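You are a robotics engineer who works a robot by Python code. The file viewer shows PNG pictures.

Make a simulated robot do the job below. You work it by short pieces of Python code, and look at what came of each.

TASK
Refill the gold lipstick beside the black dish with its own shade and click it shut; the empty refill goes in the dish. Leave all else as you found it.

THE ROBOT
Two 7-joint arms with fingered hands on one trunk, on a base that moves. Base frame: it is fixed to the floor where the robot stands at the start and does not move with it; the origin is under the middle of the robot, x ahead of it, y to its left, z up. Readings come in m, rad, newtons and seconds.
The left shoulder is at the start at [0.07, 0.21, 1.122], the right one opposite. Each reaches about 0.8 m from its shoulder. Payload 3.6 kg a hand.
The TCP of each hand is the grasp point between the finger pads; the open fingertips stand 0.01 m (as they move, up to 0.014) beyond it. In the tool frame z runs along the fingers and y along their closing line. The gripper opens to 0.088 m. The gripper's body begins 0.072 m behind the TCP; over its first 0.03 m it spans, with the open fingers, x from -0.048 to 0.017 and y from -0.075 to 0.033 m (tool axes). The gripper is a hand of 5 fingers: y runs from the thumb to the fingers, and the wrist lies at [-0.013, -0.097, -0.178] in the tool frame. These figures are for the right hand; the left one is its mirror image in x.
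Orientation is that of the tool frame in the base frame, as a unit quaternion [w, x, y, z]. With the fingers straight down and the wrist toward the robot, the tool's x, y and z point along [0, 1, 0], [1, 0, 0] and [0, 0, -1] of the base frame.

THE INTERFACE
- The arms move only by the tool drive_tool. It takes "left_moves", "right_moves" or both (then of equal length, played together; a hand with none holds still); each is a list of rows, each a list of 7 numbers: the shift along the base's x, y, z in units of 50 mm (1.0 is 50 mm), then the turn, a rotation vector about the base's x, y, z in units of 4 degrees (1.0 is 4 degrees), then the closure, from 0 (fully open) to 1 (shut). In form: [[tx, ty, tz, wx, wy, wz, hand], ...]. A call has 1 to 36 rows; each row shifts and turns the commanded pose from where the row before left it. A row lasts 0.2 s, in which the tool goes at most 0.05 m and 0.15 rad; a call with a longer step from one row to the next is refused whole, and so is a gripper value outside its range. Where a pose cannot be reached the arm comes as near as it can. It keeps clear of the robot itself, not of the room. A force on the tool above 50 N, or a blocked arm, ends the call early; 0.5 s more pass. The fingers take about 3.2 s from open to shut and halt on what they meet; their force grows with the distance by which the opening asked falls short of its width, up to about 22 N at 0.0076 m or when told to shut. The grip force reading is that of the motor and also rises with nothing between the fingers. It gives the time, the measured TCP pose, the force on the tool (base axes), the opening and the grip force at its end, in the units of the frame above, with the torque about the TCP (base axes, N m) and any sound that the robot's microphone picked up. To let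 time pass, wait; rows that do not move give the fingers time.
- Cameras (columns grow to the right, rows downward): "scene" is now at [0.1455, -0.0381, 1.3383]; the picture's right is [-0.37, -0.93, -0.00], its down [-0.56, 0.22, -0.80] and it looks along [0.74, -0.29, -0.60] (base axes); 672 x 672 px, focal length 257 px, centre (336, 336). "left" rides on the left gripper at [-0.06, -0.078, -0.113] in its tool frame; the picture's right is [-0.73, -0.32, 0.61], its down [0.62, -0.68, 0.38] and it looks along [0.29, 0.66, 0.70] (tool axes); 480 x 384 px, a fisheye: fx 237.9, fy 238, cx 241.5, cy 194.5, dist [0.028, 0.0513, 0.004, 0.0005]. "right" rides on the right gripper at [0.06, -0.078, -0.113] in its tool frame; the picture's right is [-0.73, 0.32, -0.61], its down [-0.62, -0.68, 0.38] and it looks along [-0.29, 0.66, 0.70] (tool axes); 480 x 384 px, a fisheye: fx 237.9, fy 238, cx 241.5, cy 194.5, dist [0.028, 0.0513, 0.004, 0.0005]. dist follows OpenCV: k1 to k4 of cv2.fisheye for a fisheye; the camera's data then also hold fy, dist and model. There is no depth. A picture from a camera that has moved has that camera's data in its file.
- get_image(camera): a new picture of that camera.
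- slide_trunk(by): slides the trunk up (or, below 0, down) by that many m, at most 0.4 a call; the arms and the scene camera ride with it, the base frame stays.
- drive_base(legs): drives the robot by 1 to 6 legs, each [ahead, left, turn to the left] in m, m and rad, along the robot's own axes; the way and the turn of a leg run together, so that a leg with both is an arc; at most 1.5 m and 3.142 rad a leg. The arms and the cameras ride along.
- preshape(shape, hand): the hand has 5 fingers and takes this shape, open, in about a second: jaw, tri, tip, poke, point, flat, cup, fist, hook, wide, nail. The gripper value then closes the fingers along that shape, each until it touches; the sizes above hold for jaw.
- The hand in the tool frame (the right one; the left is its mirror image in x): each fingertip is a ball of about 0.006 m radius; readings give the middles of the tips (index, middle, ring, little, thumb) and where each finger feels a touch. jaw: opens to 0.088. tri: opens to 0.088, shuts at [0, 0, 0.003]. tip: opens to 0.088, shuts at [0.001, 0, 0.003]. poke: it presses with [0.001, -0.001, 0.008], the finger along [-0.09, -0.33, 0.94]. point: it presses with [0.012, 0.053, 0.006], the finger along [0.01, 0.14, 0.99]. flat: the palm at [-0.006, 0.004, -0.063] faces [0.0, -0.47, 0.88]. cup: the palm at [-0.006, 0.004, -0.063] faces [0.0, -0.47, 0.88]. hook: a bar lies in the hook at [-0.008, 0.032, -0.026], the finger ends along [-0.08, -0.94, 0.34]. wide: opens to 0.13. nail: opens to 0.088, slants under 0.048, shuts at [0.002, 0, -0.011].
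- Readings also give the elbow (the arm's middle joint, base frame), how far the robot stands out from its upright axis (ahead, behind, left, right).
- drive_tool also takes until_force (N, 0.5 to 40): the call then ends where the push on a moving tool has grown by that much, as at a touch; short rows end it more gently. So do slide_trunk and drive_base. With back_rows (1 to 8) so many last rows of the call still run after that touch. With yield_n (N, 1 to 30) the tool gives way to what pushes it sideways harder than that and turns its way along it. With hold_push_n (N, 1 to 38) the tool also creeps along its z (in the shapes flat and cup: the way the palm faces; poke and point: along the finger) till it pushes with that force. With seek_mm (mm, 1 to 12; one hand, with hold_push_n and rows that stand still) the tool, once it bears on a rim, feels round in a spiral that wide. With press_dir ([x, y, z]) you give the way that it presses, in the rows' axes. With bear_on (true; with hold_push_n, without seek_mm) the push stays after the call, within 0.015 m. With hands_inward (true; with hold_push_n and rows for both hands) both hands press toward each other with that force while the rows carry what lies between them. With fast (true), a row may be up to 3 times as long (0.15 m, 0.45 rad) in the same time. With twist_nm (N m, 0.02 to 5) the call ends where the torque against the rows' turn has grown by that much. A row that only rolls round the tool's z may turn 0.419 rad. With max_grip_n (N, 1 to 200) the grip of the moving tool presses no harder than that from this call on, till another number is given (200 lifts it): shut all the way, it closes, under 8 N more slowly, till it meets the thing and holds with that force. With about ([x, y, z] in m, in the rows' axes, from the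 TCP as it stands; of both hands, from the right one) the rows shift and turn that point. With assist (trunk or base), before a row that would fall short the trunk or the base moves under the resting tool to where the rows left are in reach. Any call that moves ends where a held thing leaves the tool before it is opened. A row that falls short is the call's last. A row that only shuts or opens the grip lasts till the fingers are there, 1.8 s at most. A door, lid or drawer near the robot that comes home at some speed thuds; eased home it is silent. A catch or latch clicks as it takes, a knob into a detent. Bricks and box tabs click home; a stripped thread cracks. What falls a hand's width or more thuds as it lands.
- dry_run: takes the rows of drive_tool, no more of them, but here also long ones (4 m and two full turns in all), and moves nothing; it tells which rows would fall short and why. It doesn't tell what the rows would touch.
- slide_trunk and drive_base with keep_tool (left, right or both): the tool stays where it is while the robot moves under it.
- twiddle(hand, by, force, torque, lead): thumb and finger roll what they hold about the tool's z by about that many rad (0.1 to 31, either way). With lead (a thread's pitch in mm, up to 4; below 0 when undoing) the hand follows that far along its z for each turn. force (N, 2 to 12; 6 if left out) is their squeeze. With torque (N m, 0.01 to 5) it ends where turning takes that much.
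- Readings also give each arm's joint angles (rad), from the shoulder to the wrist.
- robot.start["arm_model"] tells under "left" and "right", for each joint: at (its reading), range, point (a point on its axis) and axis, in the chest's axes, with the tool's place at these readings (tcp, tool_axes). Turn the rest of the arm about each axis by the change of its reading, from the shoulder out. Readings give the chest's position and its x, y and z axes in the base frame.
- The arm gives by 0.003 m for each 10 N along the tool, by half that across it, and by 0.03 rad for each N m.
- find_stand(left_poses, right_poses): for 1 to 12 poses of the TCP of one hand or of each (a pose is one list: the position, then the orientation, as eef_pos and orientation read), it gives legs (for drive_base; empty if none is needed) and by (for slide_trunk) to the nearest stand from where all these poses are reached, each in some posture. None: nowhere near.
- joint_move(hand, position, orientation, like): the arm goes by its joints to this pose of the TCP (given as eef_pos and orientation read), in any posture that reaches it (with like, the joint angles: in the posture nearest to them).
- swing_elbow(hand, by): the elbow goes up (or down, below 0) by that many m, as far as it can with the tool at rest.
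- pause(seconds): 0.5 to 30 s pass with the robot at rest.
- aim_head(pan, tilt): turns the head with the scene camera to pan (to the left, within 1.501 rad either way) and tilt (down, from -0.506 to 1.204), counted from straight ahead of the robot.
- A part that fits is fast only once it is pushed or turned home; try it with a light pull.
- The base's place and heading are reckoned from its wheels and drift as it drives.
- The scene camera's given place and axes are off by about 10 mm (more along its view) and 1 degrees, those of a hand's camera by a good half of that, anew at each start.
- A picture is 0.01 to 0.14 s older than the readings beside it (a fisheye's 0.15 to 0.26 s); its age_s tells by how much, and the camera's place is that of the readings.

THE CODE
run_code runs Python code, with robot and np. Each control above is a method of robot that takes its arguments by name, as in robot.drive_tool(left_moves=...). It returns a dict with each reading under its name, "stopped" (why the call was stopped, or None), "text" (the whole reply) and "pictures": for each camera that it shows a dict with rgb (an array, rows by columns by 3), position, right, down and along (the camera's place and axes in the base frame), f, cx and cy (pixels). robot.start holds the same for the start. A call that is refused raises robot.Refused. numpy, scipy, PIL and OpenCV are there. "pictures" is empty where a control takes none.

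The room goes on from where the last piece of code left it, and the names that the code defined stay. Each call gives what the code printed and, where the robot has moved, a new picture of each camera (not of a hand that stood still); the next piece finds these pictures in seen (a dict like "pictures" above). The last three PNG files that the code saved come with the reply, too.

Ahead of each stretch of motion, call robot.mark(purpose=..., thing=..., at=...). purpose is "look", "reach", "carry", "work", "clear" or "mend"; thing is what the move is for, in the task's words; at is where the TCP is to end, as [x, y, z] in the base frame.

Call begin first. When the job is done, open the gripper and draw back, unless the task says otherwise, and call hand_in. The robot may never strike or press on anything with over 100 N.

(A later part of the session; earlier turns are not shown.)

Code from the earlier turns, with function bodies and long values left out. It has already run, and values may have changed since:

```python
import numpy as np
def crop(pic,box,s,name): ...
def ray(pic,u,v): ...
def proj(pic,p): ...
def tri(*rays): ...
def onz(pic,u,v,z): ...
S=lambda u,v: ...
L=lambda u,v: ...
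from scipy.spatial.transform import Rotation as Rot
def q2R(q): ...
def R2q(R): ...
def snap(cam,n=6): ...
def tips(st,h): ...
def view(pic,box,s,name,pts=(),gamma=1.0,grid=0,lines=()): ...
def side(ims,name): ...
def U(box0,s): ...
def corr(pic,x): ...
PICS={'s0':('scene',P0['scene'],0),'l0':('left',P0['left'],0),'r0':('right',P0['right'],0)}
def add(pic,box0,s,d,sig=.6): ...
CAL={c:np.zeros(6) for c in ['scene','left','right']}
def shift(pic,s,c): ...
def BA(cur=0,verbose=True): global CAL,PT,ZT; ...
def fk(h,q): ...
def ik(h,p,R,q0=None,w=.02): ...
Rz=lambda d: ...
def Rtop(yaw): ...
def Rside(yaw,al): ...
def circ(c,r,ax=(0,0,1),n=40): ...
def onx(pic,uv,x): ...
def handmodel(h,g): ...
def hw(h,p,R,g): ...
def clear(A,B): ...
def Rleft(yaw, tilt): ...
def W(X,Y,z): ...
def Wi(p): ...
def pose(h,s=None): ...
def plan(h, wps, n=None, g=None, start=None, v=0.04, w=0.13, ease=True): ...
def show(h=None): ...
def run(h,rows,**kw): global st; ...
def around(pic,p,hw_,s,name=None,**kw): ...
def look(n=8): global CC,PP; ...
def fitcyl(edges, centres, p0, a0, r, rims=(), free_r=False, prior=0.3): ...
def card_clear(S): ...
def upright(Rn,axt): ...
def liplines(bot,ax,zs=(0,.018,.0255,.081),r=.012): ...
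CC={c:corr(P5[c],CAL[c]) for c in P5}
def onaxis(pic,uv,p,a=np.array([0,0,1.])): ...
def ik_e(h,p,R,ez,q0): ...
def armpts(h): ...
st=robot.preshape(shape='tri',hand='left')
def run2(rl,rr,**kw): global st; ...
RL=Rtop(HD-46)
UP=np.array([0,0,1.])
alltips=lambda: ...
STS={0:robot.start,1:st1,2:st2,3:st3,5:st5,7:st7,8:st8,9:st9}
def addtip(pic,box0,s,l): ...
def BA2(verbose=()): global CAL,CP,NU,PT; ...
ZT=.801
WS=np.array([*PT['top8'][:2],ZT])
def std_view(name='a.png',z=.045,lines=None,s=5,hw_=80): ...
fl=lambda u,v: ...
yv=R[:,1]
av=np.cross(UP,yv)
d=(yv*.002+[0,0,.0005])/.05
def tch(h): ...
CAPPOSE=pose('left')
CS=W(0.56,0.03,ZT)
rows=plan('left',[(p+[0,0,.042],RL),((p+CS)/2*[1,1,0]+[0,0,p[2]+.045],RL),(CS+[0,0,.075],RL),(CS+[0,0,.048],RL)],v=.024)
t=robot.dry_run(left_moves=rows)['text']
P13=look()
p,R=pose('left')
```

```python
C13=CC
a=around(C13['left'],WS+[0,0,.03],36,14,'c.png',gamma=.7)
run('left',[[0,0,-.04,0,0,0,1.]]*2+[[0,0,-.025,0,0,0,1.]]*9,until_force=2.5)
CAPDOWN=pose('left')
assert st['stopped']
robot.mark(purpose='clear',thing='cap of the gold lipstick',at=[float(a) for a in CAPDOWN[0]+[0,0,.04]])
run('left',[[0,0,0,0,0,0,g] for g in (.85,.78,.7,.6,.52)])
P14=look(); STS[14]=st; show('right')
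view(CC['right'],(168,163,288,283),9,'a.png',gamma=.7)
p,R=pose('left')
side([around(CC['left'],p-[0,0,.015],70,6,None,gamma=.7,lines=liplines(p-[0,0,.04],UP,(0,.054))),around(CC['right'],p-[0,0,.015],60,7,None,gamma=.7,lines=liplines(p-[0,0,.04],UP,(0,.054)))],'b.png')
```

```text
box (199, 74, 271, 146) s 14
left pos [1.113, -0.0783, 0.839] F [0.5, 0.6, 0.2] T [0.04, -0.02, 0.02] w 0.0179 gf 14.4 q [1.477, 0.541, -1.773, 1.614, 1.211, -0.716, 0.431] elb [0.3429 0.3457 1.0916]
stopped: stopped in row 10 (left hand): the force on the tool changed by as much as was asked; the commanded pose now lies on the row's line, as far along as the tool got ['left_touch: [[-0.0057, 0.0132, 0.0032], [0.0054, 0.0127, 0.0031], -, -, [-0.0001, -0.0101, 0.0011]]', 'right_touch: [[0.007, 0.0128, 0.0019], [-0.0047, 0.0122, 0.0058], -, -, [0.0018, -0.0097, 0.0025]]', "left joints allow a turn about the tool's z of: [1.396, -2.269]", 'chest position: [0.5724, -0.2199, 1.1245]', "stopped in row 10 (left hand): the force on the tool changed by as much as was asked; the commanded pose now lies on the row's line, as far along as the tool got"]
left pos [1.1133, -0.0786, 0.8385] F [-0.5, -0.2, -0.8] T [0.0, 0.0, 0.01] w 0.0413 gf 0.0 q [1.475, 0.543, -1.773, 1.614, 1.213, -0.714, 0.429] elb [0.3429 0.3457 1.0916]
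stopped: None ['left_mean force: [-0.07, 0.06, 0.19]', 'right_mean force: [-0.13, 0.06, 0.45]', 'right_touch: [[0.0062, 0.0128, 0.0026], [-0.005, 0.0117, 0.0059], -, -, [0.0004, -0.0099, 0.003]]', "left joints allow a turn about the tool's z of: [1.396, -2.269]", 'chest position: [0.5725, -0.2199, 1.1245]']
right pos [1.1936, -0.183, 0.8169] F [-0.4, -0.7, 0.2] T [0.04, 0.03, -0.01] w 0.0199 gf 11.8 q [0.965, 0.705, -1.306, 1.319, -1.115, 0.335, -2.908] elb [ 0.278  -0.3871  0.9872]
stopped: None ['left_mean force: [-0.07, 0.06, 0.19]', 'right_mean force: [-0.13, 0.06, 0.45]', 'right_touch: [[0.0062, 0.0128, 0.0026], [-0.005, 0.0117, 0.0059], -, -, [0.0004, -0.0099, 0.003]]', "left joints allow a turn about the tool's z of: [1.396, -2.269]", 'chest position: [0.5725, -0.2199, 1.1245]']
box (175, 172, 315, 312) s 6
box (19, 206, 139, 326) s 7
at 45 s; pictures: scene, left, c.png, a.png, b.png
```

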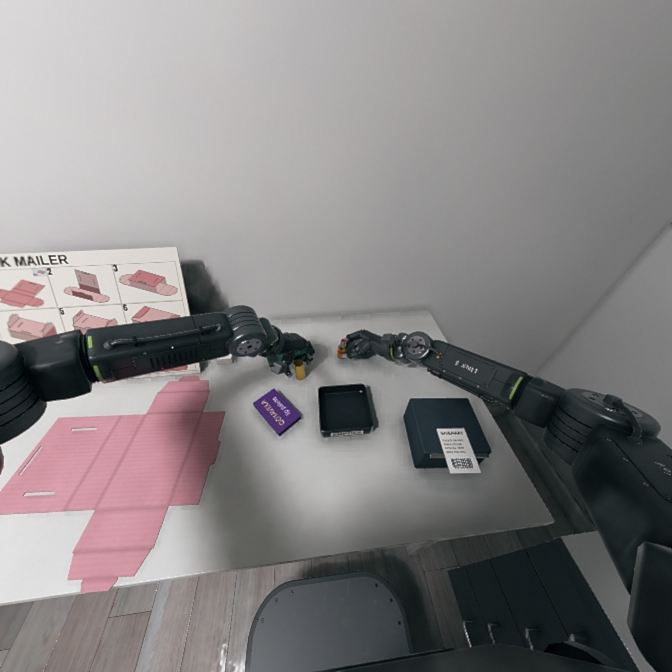

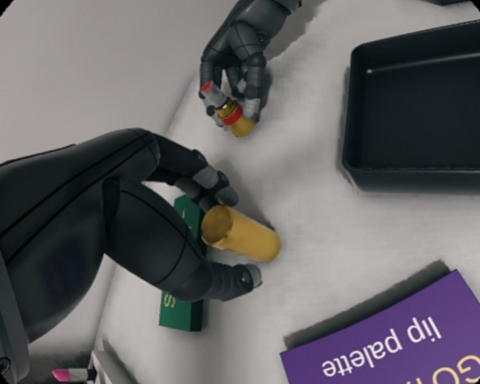

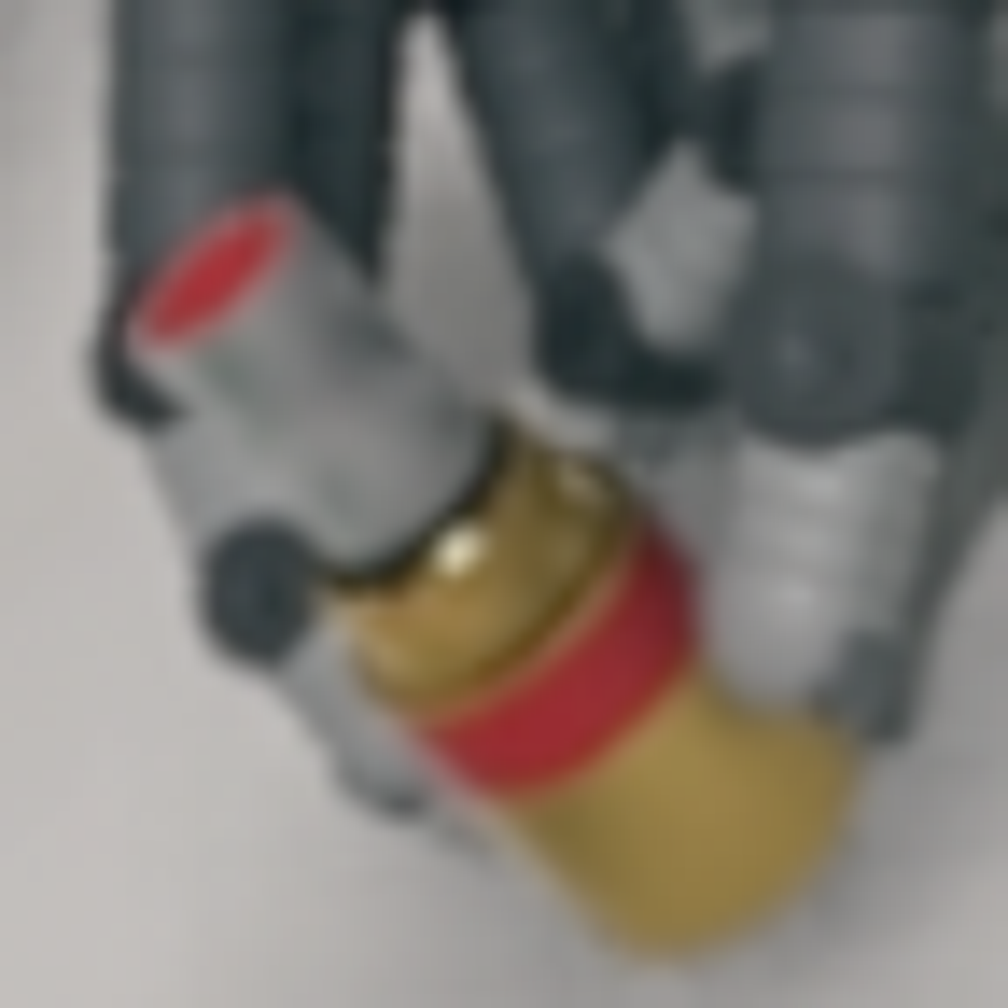

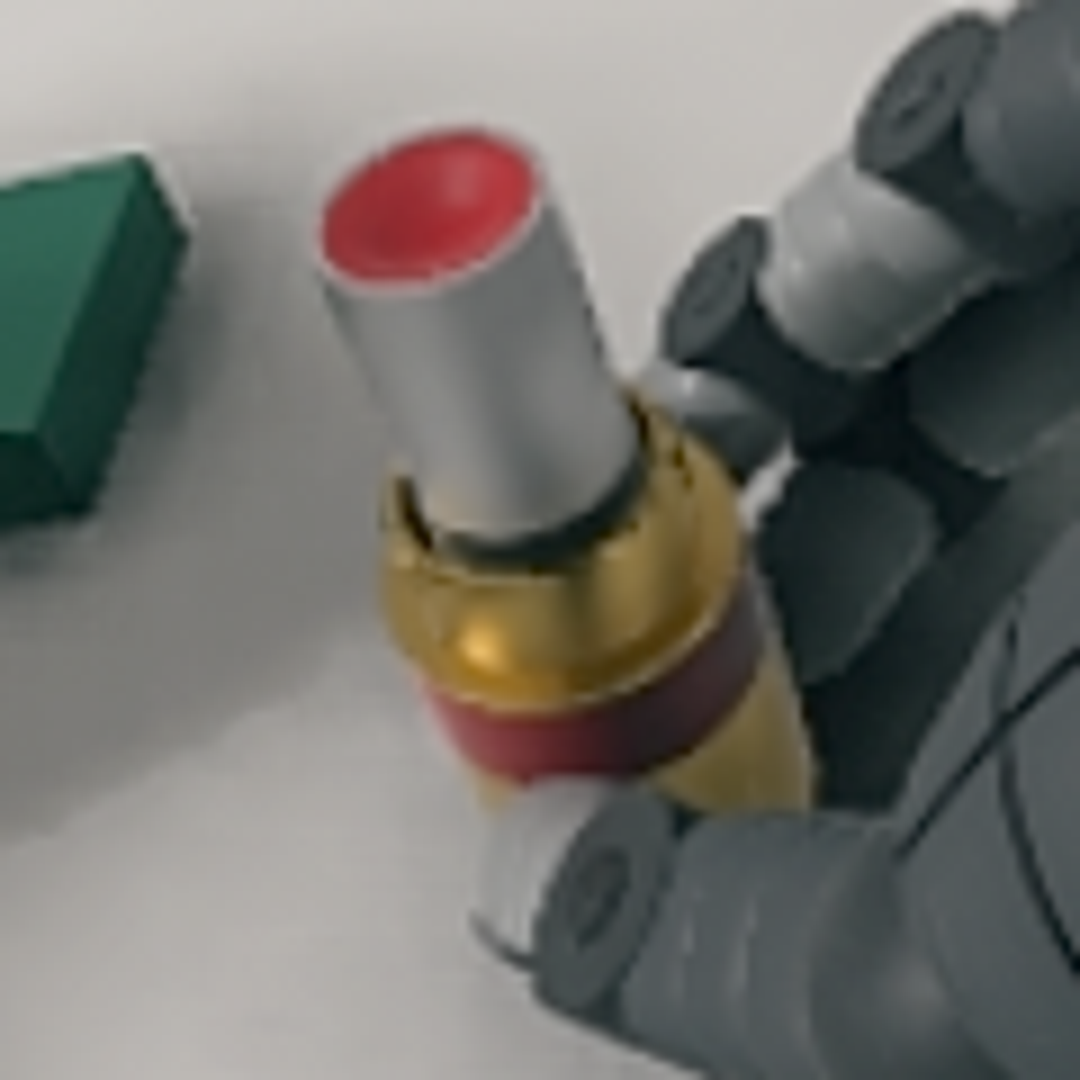

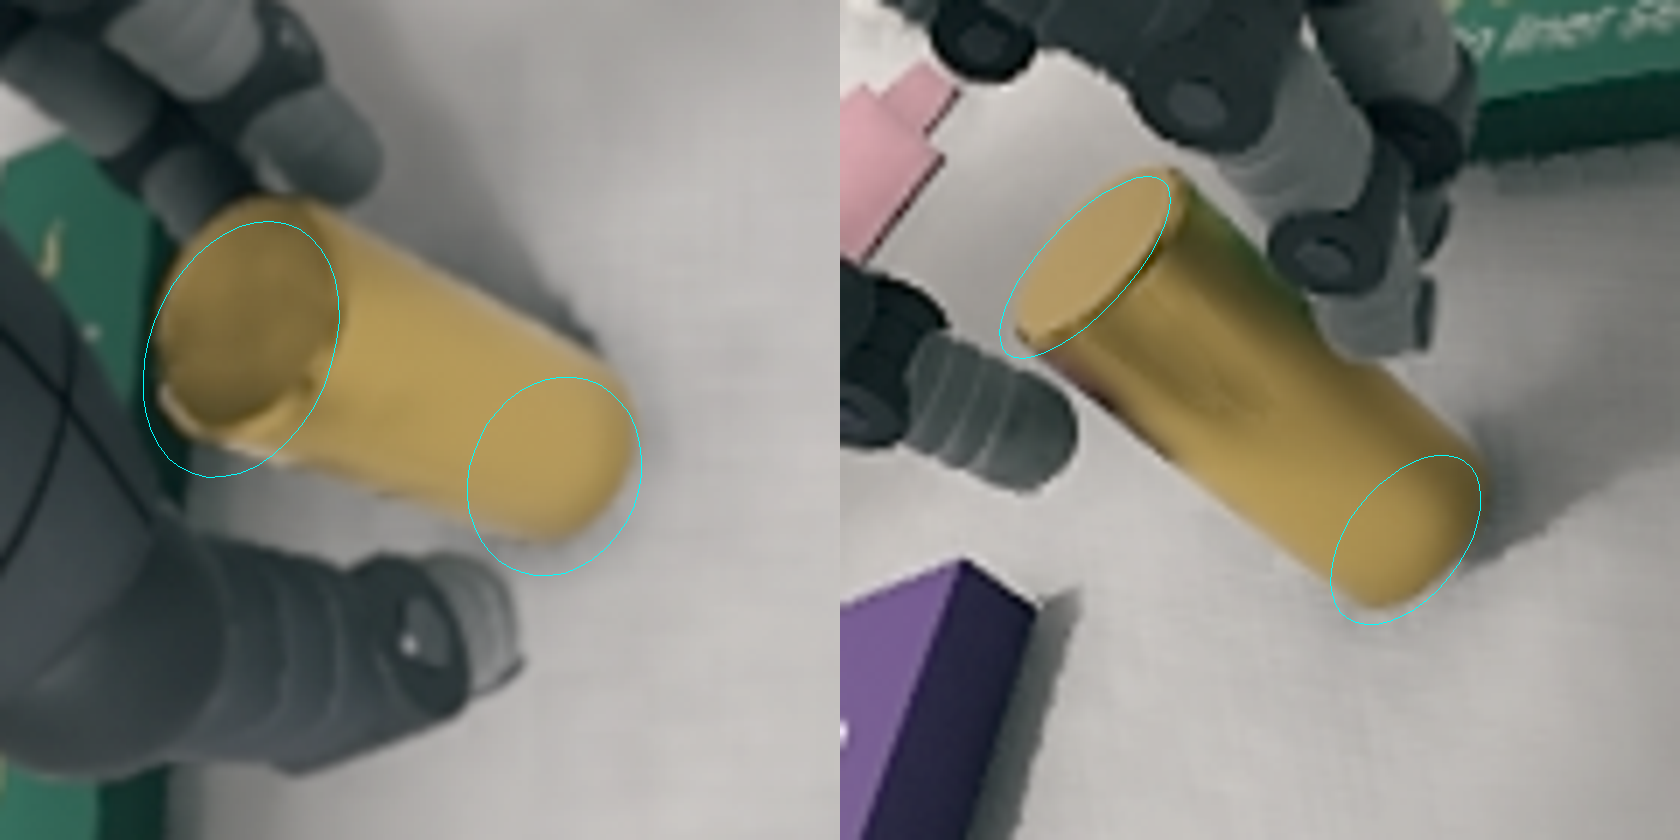

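```python
fr=U((168,163),9); fl=U((199,74),14); fs=U((317,322),16)
R_,L_,S_=C13['right'],C13['left'],C13['scene']
top,ax,rr=fitcyl([(R_,fr(322,285)),(R_,fr(405,470)),(R_,fr(548,190)),(R_,fr(622,385)),(L_,fl(320,225)),(L_,fl(480,405)),(L_,fl(160,385)),(L_,fl(300,540)),
   (R_,fr(470,785),.012),(R_,fr(800,700),.012),(R_,fr(760,590),.012),(R_,fr(415,675),.012),(L_,fl(585,910),.012),(L_,fl(500,825),.012),(L_,fl(680,540),.012)],
  [(R_,fr(426,207),0),(L_,fl(213,276),0),(S_,fs(425,297),0)],WS+[0,0,.056],[0,0,1],.007,free_r=True)
print(top-WS)
def height_on(pic,uv,top,ax,r):
    o,d=ray(pic,*uv); e=o-top; ep=e-(e@ax)*ax; dp=d-(d@ax)*ax
    a,b,c=dp@dp,2*ep@dp,ep@ep-r*r; t=(-b-np.sqrt(max(b*b-4*a*c,0)))/(2*a); return (e+t*d)@ax
for n,pic,uv,r in [('silver bot',L_,fl(440,525),.007),('silver bot',R_,fr(545,523),.007),('neck top',R_,fr(565,566),.009),('neck top',L_,fl(450,540),.009),('band top',L_,fl(545,665),.012),('band top',R_,fr(620,697),.012),('band bot',L_,fl(610,740),.012),('bottom',L_,fl(775,895),.012)]:
    print(n,height_on(pic,uv,top,ax,r))
RTOP,RAX=top,ax
print('tilt along a,y',ax@av,ax@yv)
c14={c:corr(P14[c],CAL[c]) for c in P14}
print('cap',tri(ray(c14['left'],*U((175,172),6)(250,318)),ray(c14['right'],*U((19,206),7)(1102-840,258))))
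for hz in (.004,.006,.008):
    pg=top-ax*(hz-.003)
    B=hw('left',pg,RL,.018);A=hw('right',*pose('right'),.015); print(hz,clear(A[:90],B[:90]))
```

```text
p [ 1.1948 -0.1802  0.8605] axis [ 0.0095 -0.0647  0.9979] tilt 3.8 r 0.0071 sd [0.0002 0.0002 0.0003 0.0065 0.0064 0.0001] 
 res [-0.3 -0.3 -0.5  0.4  0.6  0.3 -0.2  0.6  0.2  0.3 -0.6 -0.  -0.2 -0.2
 -0.6  0.2  1.  -1.3 -0.7 -0.4 -0.4]
[0.0031 0.0012 0.0595]
silver bot -0.02243315278769927
silver bot -0.019062815809844615
neck top -0.021027006847408516
neck top -0.022713012076348446
band top -0.03294806511673958
band top -0.03066784913061145
band bot -0.040804856498730134
bottom -0.059746770141934656
tilt along a,y -0.06501054789791785 -0.006409139640606541
cap (array([ 1.1148, -0.0812,  0.852 ]), [0.0007942613027791953, 0.0007942613027791802])
0.004 (np.float64(0.010097439786210742), np.int64(1), np.int64(9))
0.006 (np.float64(0.009224485838904485), np.int64(1), np.int64(9))
0.008 (np.float64(0.008178502057032973), np.int64(2), np.int64(9))
at 45 s; pictures: none, as the robot has not moved
```

```python
def align(Rn,frm,to):
    c=np.cross(frm,to); s=np.linalg.norm(c); return Rot.from_rotvec(c/s*np.arcsin(s)).as_matrix()@Rn if s>1e-9 else Rn
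RL2=align(RL,UP,RAX)
pe=RTOP-RAX*.009-RL2@np.array([-.0005,.002,.003])
p,R=pose('left')
robot.mark(purpose='reach',thing='empty refill',at=[float(a) for a in pe])
rows=plan('left',[(p+[0,0,.038],RL),((p+pe)/2*[1,1,0]+[0,0,.895],RL2,.58),(pe+RAX*.032,RL2,.62),(pe+RAX*.012,RL2,.62)],v=.026)
t=robot.dry_run(left_moves=rows)['text']; assert t.startswith('every row'),t
run('left',rows); print(pe+RAX*.012)
P15=look(); STS[15]=st
def reflines(top,ax): return [circ(top,.007,ax),circ(top-ax*.02,.007,ax),circ(top-ax*.032,.012,ax)]
std_view(z=.055,lines=reflines(RTOP,RAX),s=6,hw_=70)
```

```text
left pos [1.1934, -0.1792, 0.866] F [-0.6, 0.0, -0.6] T [0.0, -0.01, 0.01] w 0.034 gf 0.1 q [1.492, 0.086, -1.7, 1.082, 1.358, -0.829, 0.279] elb [0.3764 0.209  1.0955]
stopped: None ['right_touch: [[0.0077, 0.0129, 0.0021], [-0.0048, 0.0122, 0.0059], -, -, [0.0005, -0.0097, 0.0027]]', "left joints allow a turn about the tool's z of: [0.698, -1.396]", 'chest position: [0.5743, -0.2198, 1.1233]']
[ 1.1935 -0.179   0.8666]
box (145, 127, 285, 267) s 6
box (173, 167, 313, 307) s 6
[[ 0.0156  0.0074  0.0204]
 [ 0.0164  0.0003  0.0084]
 [-0.0116 -0.0034  0.0162]
 [ 0.0169 -0.0169  0.0615]
 [ 0.025  -0.0048  0.061 ]
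 [-0.018   0.0159  0.0632]]
at 48 s; pictures: scene, left, a.png
```

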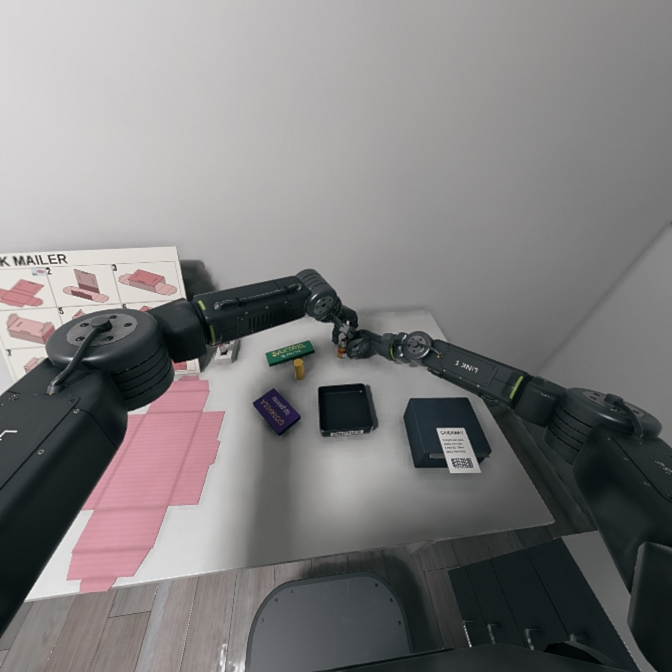

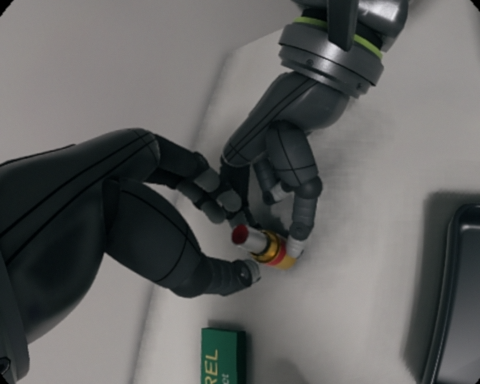

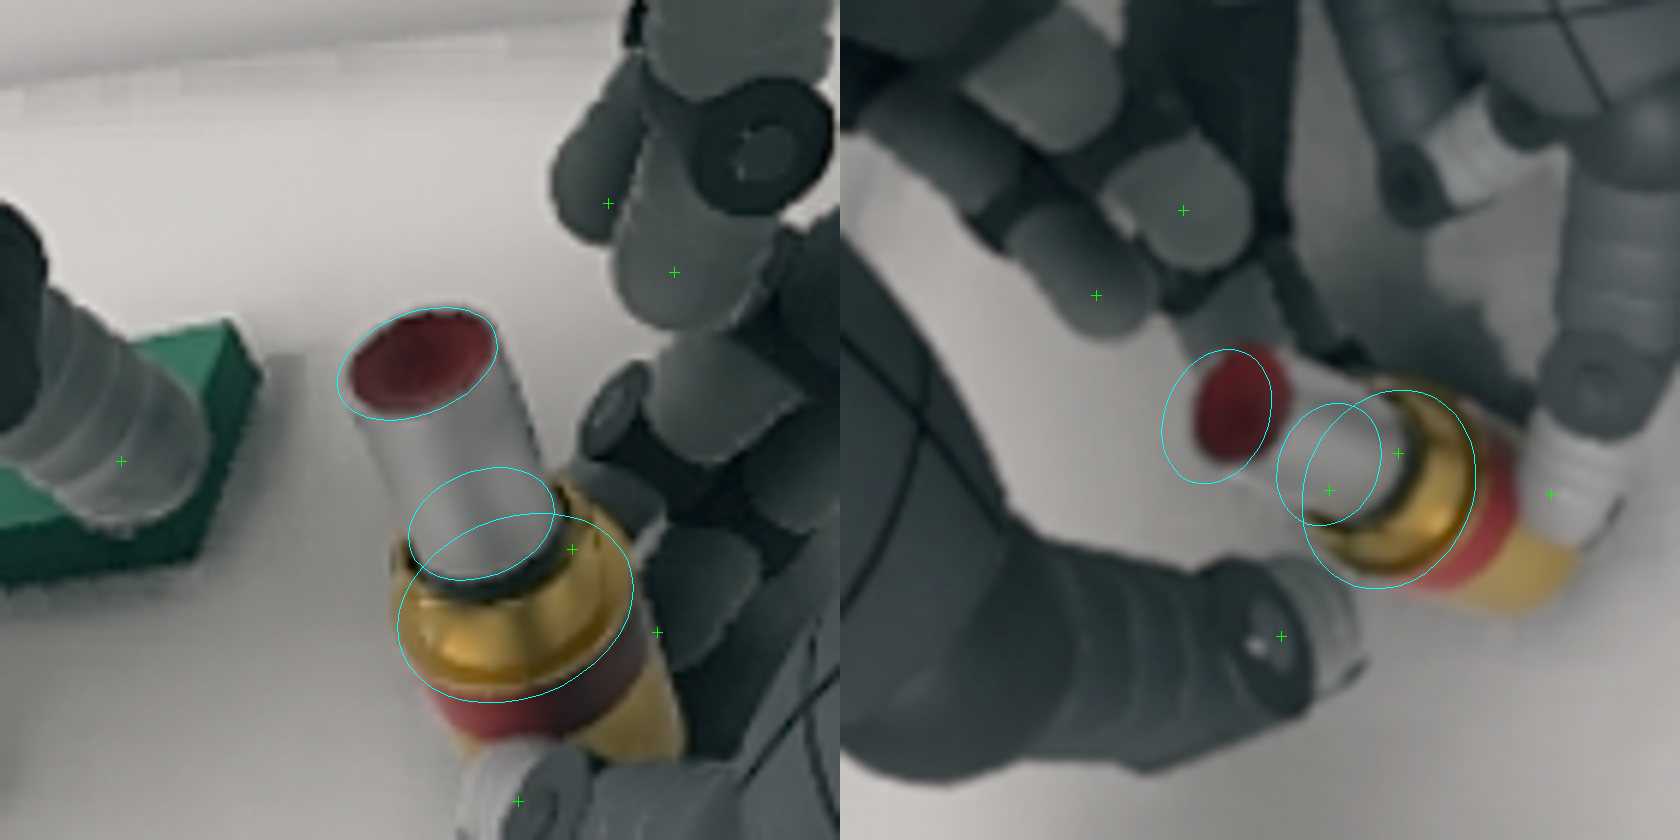

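```python
view(CC['left'],(190,200,320,384),6,'a.png',gamma=.6,pts=[PT[k] for k in('gB','gC','gr2_t')])
view(CC['right'],(70,150,270,290),7,'b.png',gamma=.6,pts=[PT[k] for k in('gA','gB','gC','gD','gr2_t')])
```

```text
at 48 s; pictures: a.png, b.png
```

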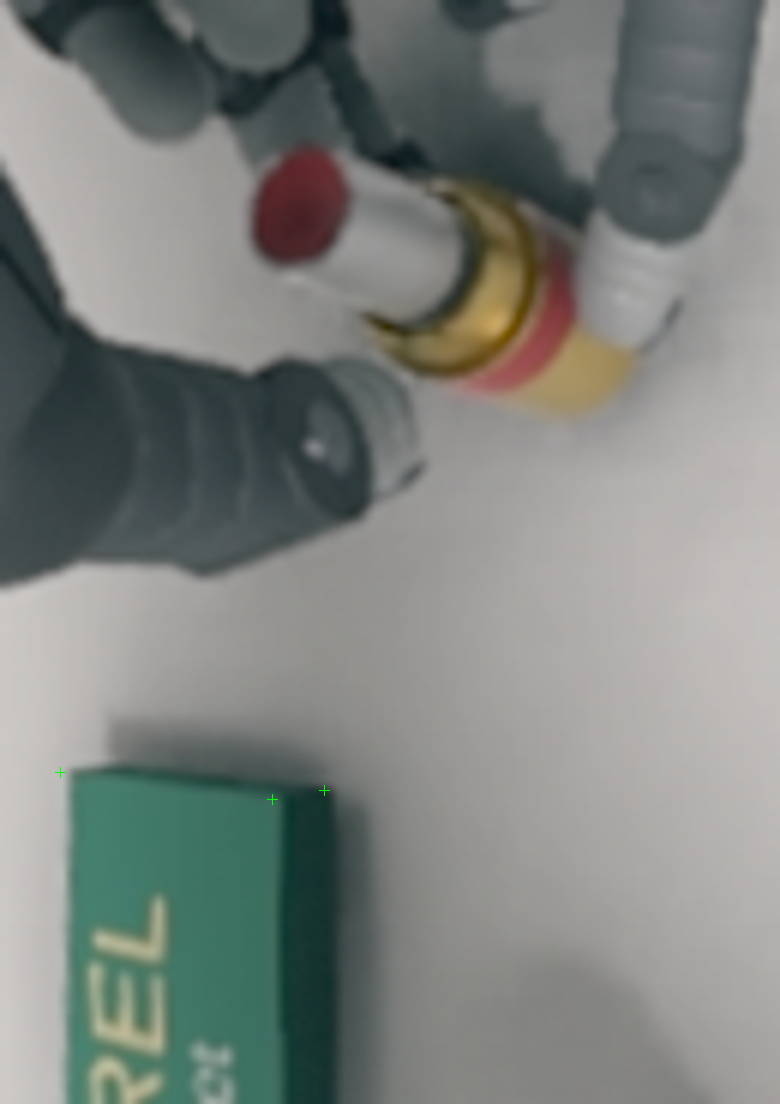

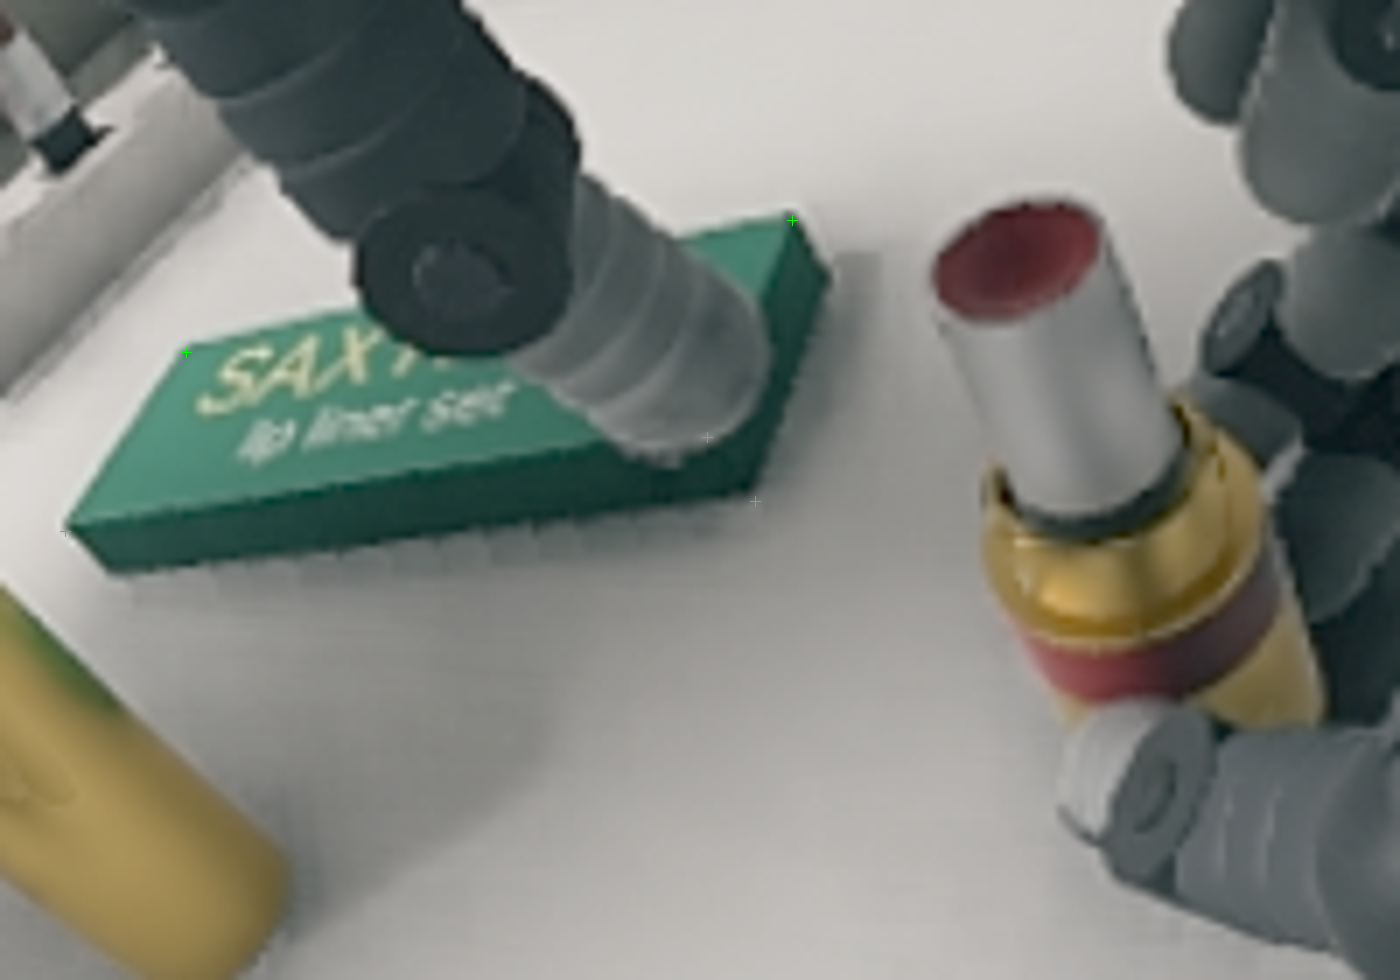

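```python
for k in (10,11,12,14): STS.pop(k,None)
PICS.update({'l15':('left',P15['left'],1),'r15':('right',P15['right'],1),'l13':('left',P13['left'],1),'s13':('scene',P13['scene'],1)})
add('l15',(190,200),6,dict(gB=(70,771),gC=(282,792),gr2_t=(333,788),ref=(300,205),tIP=(657,192)),.4)
add('r15',(70,150),7,dict(gA=(187,348),gB=(795,212),gD=(62,525),gr_t=(113,577),gr2_t=(754,490),ref=(1017,261),tIP=(1153,792)),.4)
add('l13',(199,74),14,dict(ref=(215,275),tIP=(812,360)),.5); add('s13',(317,322),16,dict(ref=(426,297)),.5)
addtip('r15',(145,127),6,[('left',0,(680,265),1.5),('left',1,(608,187),1.5),('left',4,(138,452),1.5)])
addtip('l15',(173,167),6,[('left',0,(358,216),1),('left',1,(266,293),1)])
BA2(['ref','redw','tIP'])
def cpose(h,k):
    p,R=pose(h,STS[k]); return p+NU[h,k][:3],Rot.from_rotvec(NU[h,k][3:]).as_matrix()@R
p,R=cpose('left',15); print('ref in left',R.T@(PT['ref']-p),R.T@RAX,st['left_fingertips'])
R_,L_,L2=CP['r15'],CP['l15'],CP['l13']; fr=U((70,150),7); fl=U((190,200),6); f2=U((199,74),14)
top,ax,rr=fitcyl([(R_,fr(938,320)),(R_,fr(1000,465)),(R_,fr(1113,250)),(R_,fr(1170,395)),(L_,fl(335,148)),(L_,fl(420,178)),(L_,fl(290,277)),(L_,fl(360,312)),(L2,f2(320,225)),(L2,f2(480,405)),(L2,f2(160,385)),(L2,f2(300,540)),
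   (R_,fr(1055,710),.012),(R_,fr(1320,680),.012),(R_,fr(1277,555),.012),(R_,fr(1005,620),.012),(L2,f2(585,910),.012),(L2,f2(500,825),.012),(L2,f2(680,540),.012),(L_,fl(535,415),.012),(L_,fl(460,390),.012),(L_,fl(560,235),.012)],
  [(R_,fr(1017,261),0),(L_,fl(300,205),0),(L2,f2(215,275),0)],RTOP,[0,0,1],.007,free_r=True)
```

```text
scene [ 0.0075 -0.0046  0.0161 -0.0183  0.0085 -0.0009]
left [ 0.006   0.0047  0.0087 -0.0022  0.0047 -0.0044]
right [ 0.0003 -0.0007  0.0041 -0.0033 -0.0049 -0.0046]
13 left [-0.0001 -0.0009  0.0002 -0.0002 -0.0002 -0.0005] right [ 0. -0. -0. -0.  0.  0.]
15 left [ 0.0008  0.0009 -0.0004  0.0009 -0.0003 -0.0002] right [-0.0007  0.     -0.0007 -0.0007 -0.     -0.0012]
ref [ 1.1937 -0.1812  0.8603]
redw [1.1525 0.1266 0.8512]
tIP [ 1.1737 -0.1963  0.8298]
bad [('s0', 'leg_f', array([-2.3,  0.9])), ('l1', 'gD', array([0.4, 1.1])), ('r8', 'card_t', array([2. , 0.2]))] [(('s1', 'right', 0), array([1.8, 0.5])), (('l9', 'left', 0), array([ 2.7, -1.5])), (('r9', 'right', 1), array([ 0.3, -1.7]))]
ref in left [-0.0029  0.0014  0.0052] [-0.0026  0.0065 -1.    ] [[-0.0074, 0.0234, 0.0023], [0.0072, 0.0233, 0.0035], [0.0211, -0.006, -0.0482], [0.03, -0.0067, -0.0515], [0.0002, -0.0239, 0.0027]]
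p [ 1.1938 -0.1811  0.8602] axis [-0.0023 -0.0843  0.9964] tilt 4.8 r 0.0072 sd [0.0002 0.0001 0.0003 0.004  0.0055 0.0001] 
 res [-0.7 -0.2 -1.   0.2 -0.6  2.  -0.5  0.5 -0.1  0.   0.3  0.7 -0.   0.6
 -0.5  0.5 -0.9 -0.7 -0.4 -0.5 -0.3 -2.2  0.   0.  -0.3  0.2  0.2  0.1]
at 48 s; pictures: none, as the robot has not moved
```

```python
RTOP,RAX=top,ax
p,R=pose('left')
RL2=align(RL,UP,RAX)
rows=plan('left',[(p+R@np.array([-.0025,-.0005,.0112]),RL2,.72)],n=4,ease=False)
rows+=[[0,0,0,0,0,0,g] for g in(.79,.85,1.,1.)]
run('left',rows,max_grip_n=14)
P16=look(); st16=st
std_view(z=.05,lines=reflines(RTOP,RAX),s=6,hw_=70); print(st['left_fingertips'])
```

```text
left pos [1.191, -0.1799, 0.8548] F [1.5, -0.5, 0.3] T [0.0, -0.04, 0.0] w 0.0099 gf 14.3 q [1.491, 0.077, -1.745, 1.089, 1.333, -0.808, 0.312] elb [0.3727 0.2067 1.0954]
stopped: None ['left_mean force: [0.2, -0.02, 0.04]', 'left_touch: [[-0.0057, 0.0067, 0.003], [0.0047, 0.0084, 0.0056], -, -, [-0.0013, -0.0043, 0.0004]]', 'right_mean force: [-0.03, 0.04, 0.69]', 'right_touch: [[0.007, 0.0128, 0.0016], [-0.0057, 0.0124, 0.0048], -, -, [0.0009, -0.0105, 0.0037]]', "left joints allow a turn about the tool's z of: [0.698, -1.396]", 'chest position: [0.5745, -0.2205, 1.1269]']
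box (148, 134, 288, 274) s 6
box (166, 163, 306, 303) s 6
[[ 0.0154  0.0075  0.0204]
 [ 0.0162  0.0004  0.0084]
 [-0.0118 -0.0033  0.0162]
 [ 0.002  -0.0103  0.0499]
 [ 0.0119  0.0017  0.0513]
 [-0.0074  0.0054  0.0528]]
[[-0.0084, 0.009, 0.0029], [0.0071, 0.0104, 0.0025], [0.0212, -0.005, -0.0533], [0.0317, -0.005, -0.0595], [-0.0005, -0.0077, 0.0013]]
at 52 s; pictures: scene, left, a.png
```

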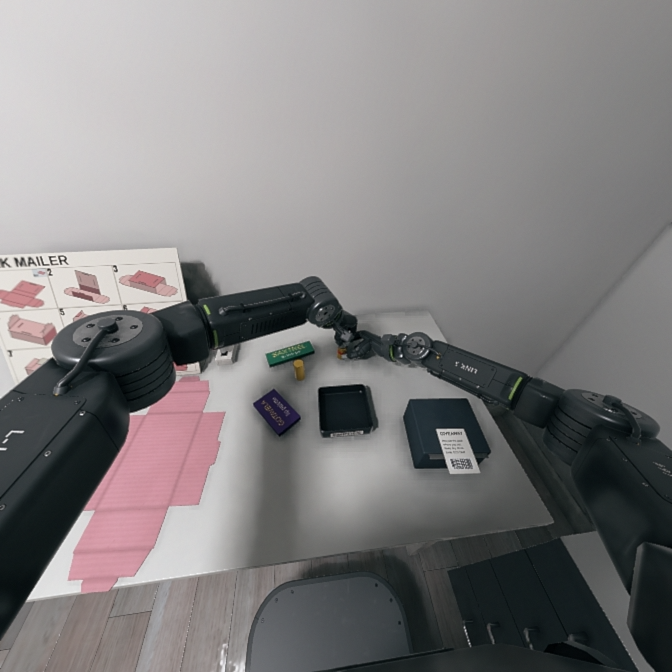

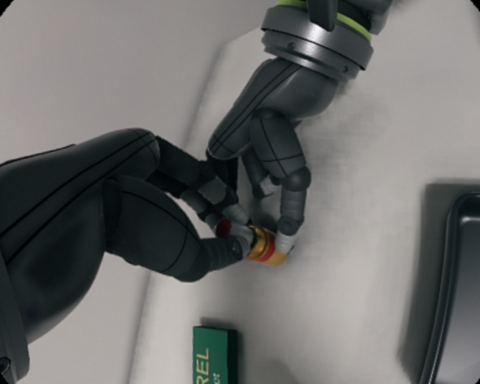

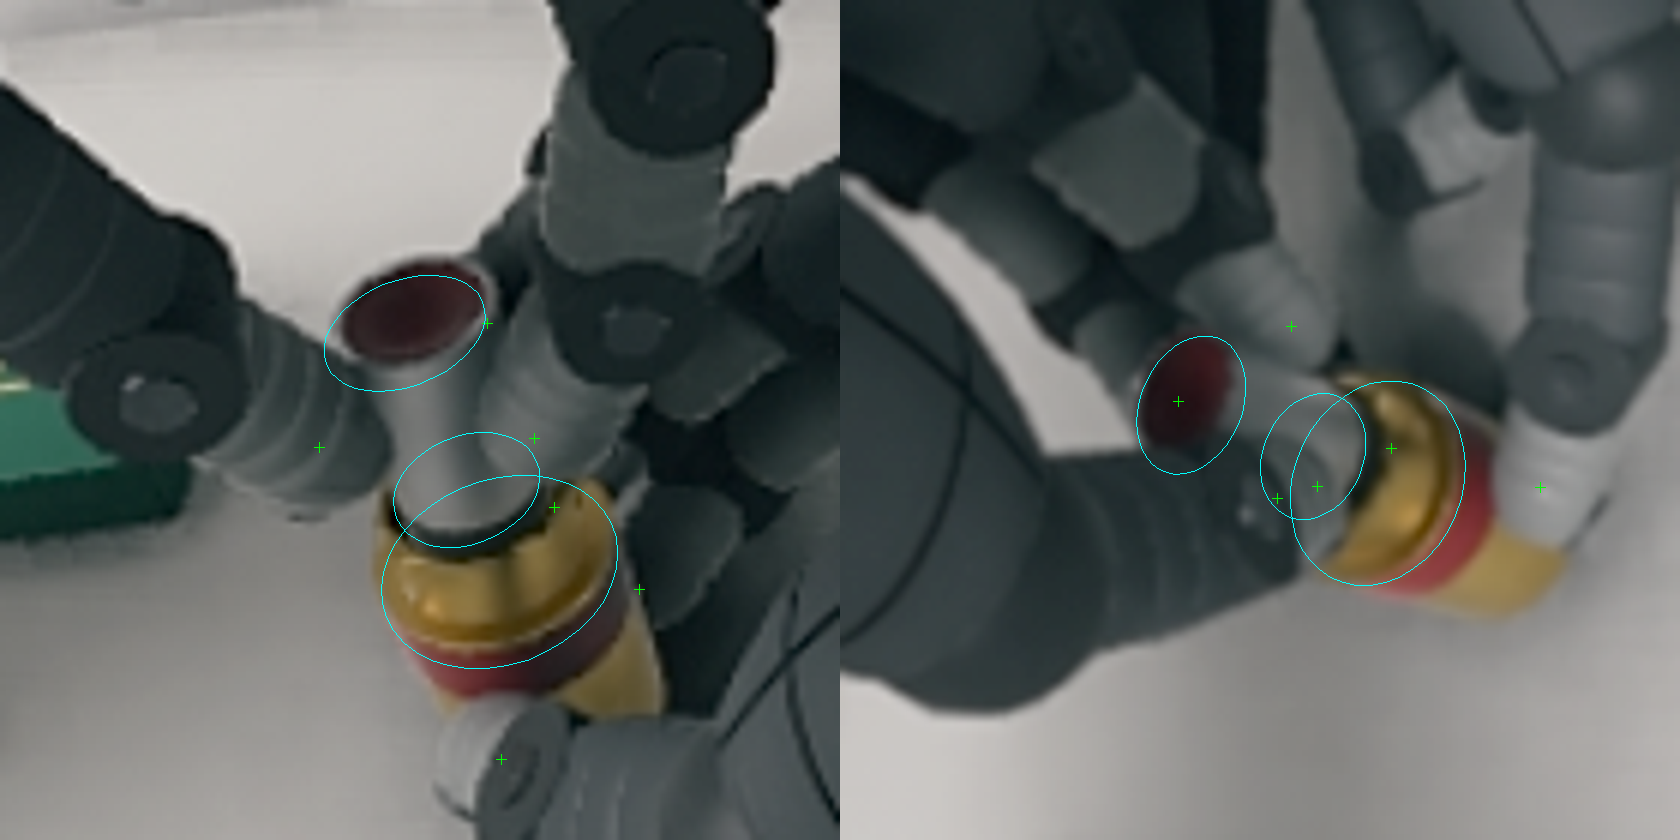

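```python
SEAT=pose('left')
robot.mark(purpose='work',thing='empty refill',at=[float(a) for a in SEAT[0]+RAX*.04])
run('left',[[*map(float,RAX*.04),0,0,0,1.]]*6,until_force=13)
P17=look(); st17=st; show('right')
std_view(z=.05,lines=reflines(RTOP,RAX),s=6,hw_=70)
```

```text
left pos [1.1916, -0.1818, 0.8674] F [-0.2, 0.8, 0.7] T [0.01, 0.0, -0.01] w 0.0098 gf 14.1 q [1.508, 0.079, -1.73, 1.094, 1.344, -0.831, 0.309] elb [0.3734 0.2048 1.1006]
stopped: None ['left_touch: [[-0.0052, 0.0076, 0.0033], [0.0047, 0.0077, 0.0038], -, -, [0.0003, -0.0035, 0.0009]]', 'right_touch: [[0.0062, 0.0132, 0.0018], [-0.0045, 0.0125, 0.0055], -, -, [0.0016, -0.0096, 0.0032]]', "left joints allow a turn about the tool's z of: [0.698, -1.396]", 'chest position: [0.5745, -0.2205, 1.1269]']
right pos [1.1937, -0.1835, 0.8168] F [-0.2, 0.2, 0.4] T [0.01, 0.0, -0.01] w 0.0202 gf 11.9 q [0.962, 0.703, -1.302, 1.318, -1.114, 0.335, -2.913] elb [ 0.2802 -0.3869  0.9909]
stopped: None ['left_touch: [[-0.0052, 0.0076, 0.0033], [0.0047, 0.0077, 0.0038], -, -, [0.0003, -0.0035, 0.0009]]', 'right_touch: [[0.0062, 0.0132, 0.0018], [-0.0045, 0.0125, 0.0055], -, -, [0.0016, -0.0096, 0.0032]]', "left joints allow a turn about the tool's z of: [0.698, -1.396]", 'chest position: [0.5745, -0.2205, 1.1269]']
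box (148, 134, 288, 274) s 6
box (180, 170, 320, 310) s 6
[[ 0.0155  0.0074  0.0204]
 [ 0.0163  0.0003  0.0084]
 [-0.0117 -0.0034  0.0162]
 [ 0.0026 -0.0122  0.0625]
 [ 0.0125 -0.0002  0.0639]
 [-0.0068  0.0035  0.0654]]
at 53 s; pictures: scene, left, a.png
```

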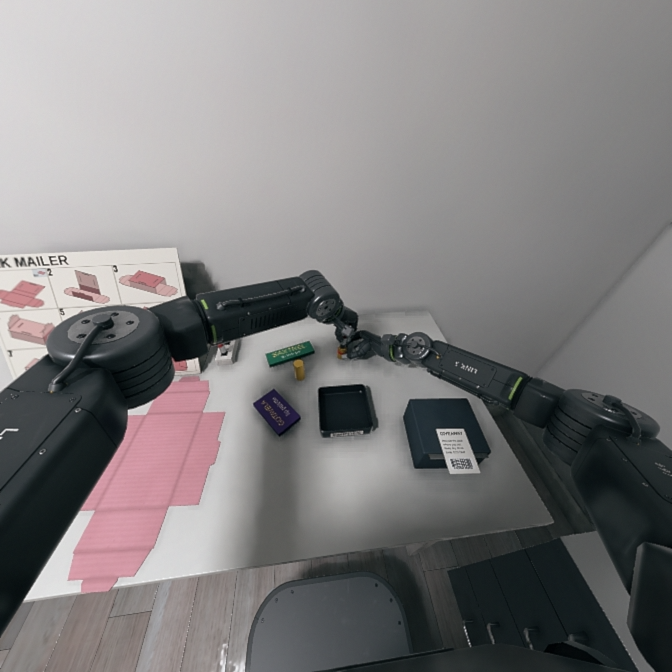

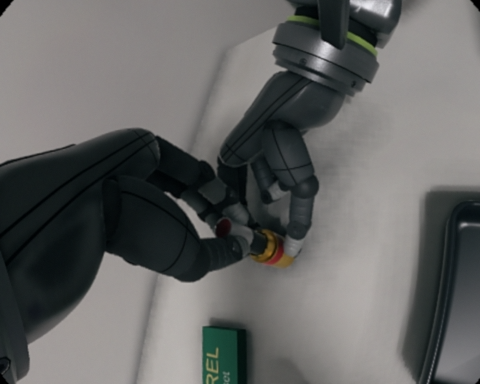

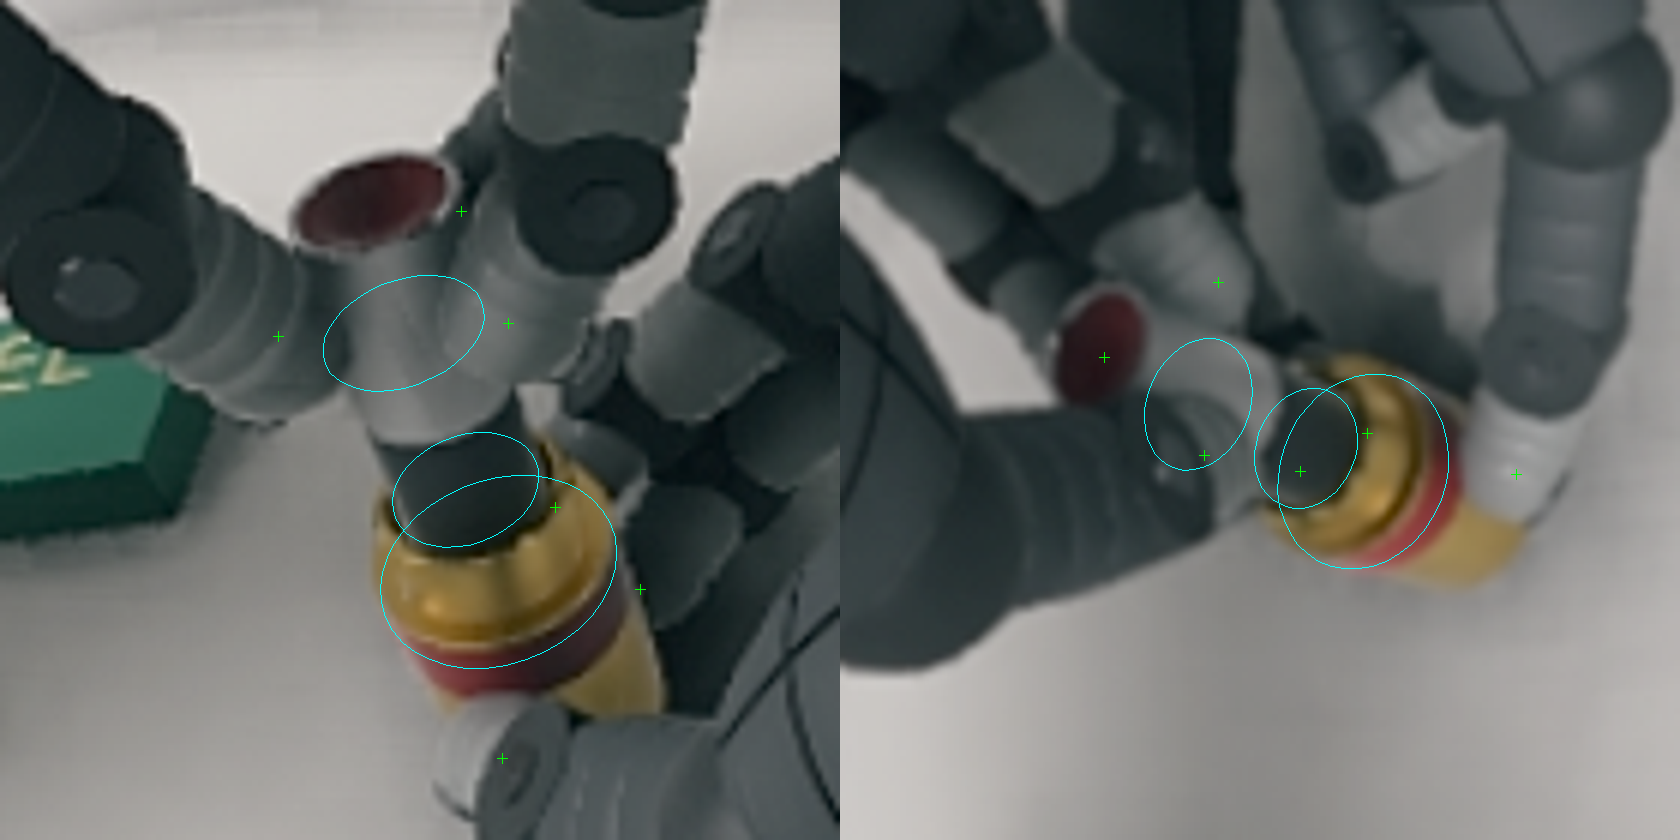

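```python
DISH=np.array([1.027,-0.195,ZT])
p,R=pose('left')
def pathclear(h,rows,g,other):
    p,R=pose(h); o=[]
    for row in rows:
        p=p+np.array(row[:3])*.05; R=Rot.from_rotvec(np.radians(row[3:6])*4).as_matrix()@R
        o.append(round(clear(hw(h,p,R,g),other)[0]*1e3))
    return o
def rightobs():
    p,R=pose('right'); return np.r_[hw('right',p,R,.015),[[*(p+R@[.066,-.094,-.131]),.025]]]
rows=plan('left',[(p+RAX*.028,RL2),(W(.53,-.055,.91),RL),(DISH+[0,0,.085],RL),(DISH+[0,0,.052],RL)],v=.024)
pc_=pathclear('left',rows,.012,rightobs()); print(pc_)
t=robot.dry_run(left_moves=rows)['text']; assert t.startswith('every row') and min(pc_)>8,t
robot.mark(purpose='carry',thing='empty refill',at=[float(a) for a in DISH+[0,0,.044]])
run('left',rows)
P18=look(); st18=st
around(CC['right'],WS+[0,0,.035],50,10,'a.png',gamma=.7)
p,R=pose('left')
ls=[circ(p+R@[0,.002,z],.007) for z in(-.007,.013,.04)]
side([around(CC['left'],p-[0,0,.015],50,8,None,gamma=.6,lines=ls),around(CC['scene'],p-[0,0,.015],40,10,None,gamma=.6,lines=ls)],'b.png')
```

```text
[23, 33, 42, 52, 49, 49, 49, 53, 58, 62, 68, 71]
left pos [1.0262, -0.1926, 0.8524] F [0.2, 0.1, -0.8] T [0.03, 0.02, 0.01] w 0.01 gf 13.8 q [1.508, 0.374, -1.801, 1.932, 0.867, -0.944, 1.016] elb [0.3616 0.2952 1.0986]
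stopped: None ['left_touch: [[-0.0046, 0.0072, 0.0032], [0.0038, 0.008, 0.0036], -, -, [-0.0011, -0.0045, 0.0019]]', 'right_touch: [[0.007, 0.0137, 0.0025], [-0.005, 0.012, 0.0059], -, -, [0.0009, -0.0101, 0.0038]]', "left joints allow a turn about the tool's z of: [2.094, -1.92]", 'chest position: [0.5733, -0.2195, 1.1233]']
box (178, 173, 278, 273) s 10
box (195, 191, 295, 291) s 8
box (301, 362, 381, 442) s 10
at 57 s; pictures: scene, left, a.png, b.png
```

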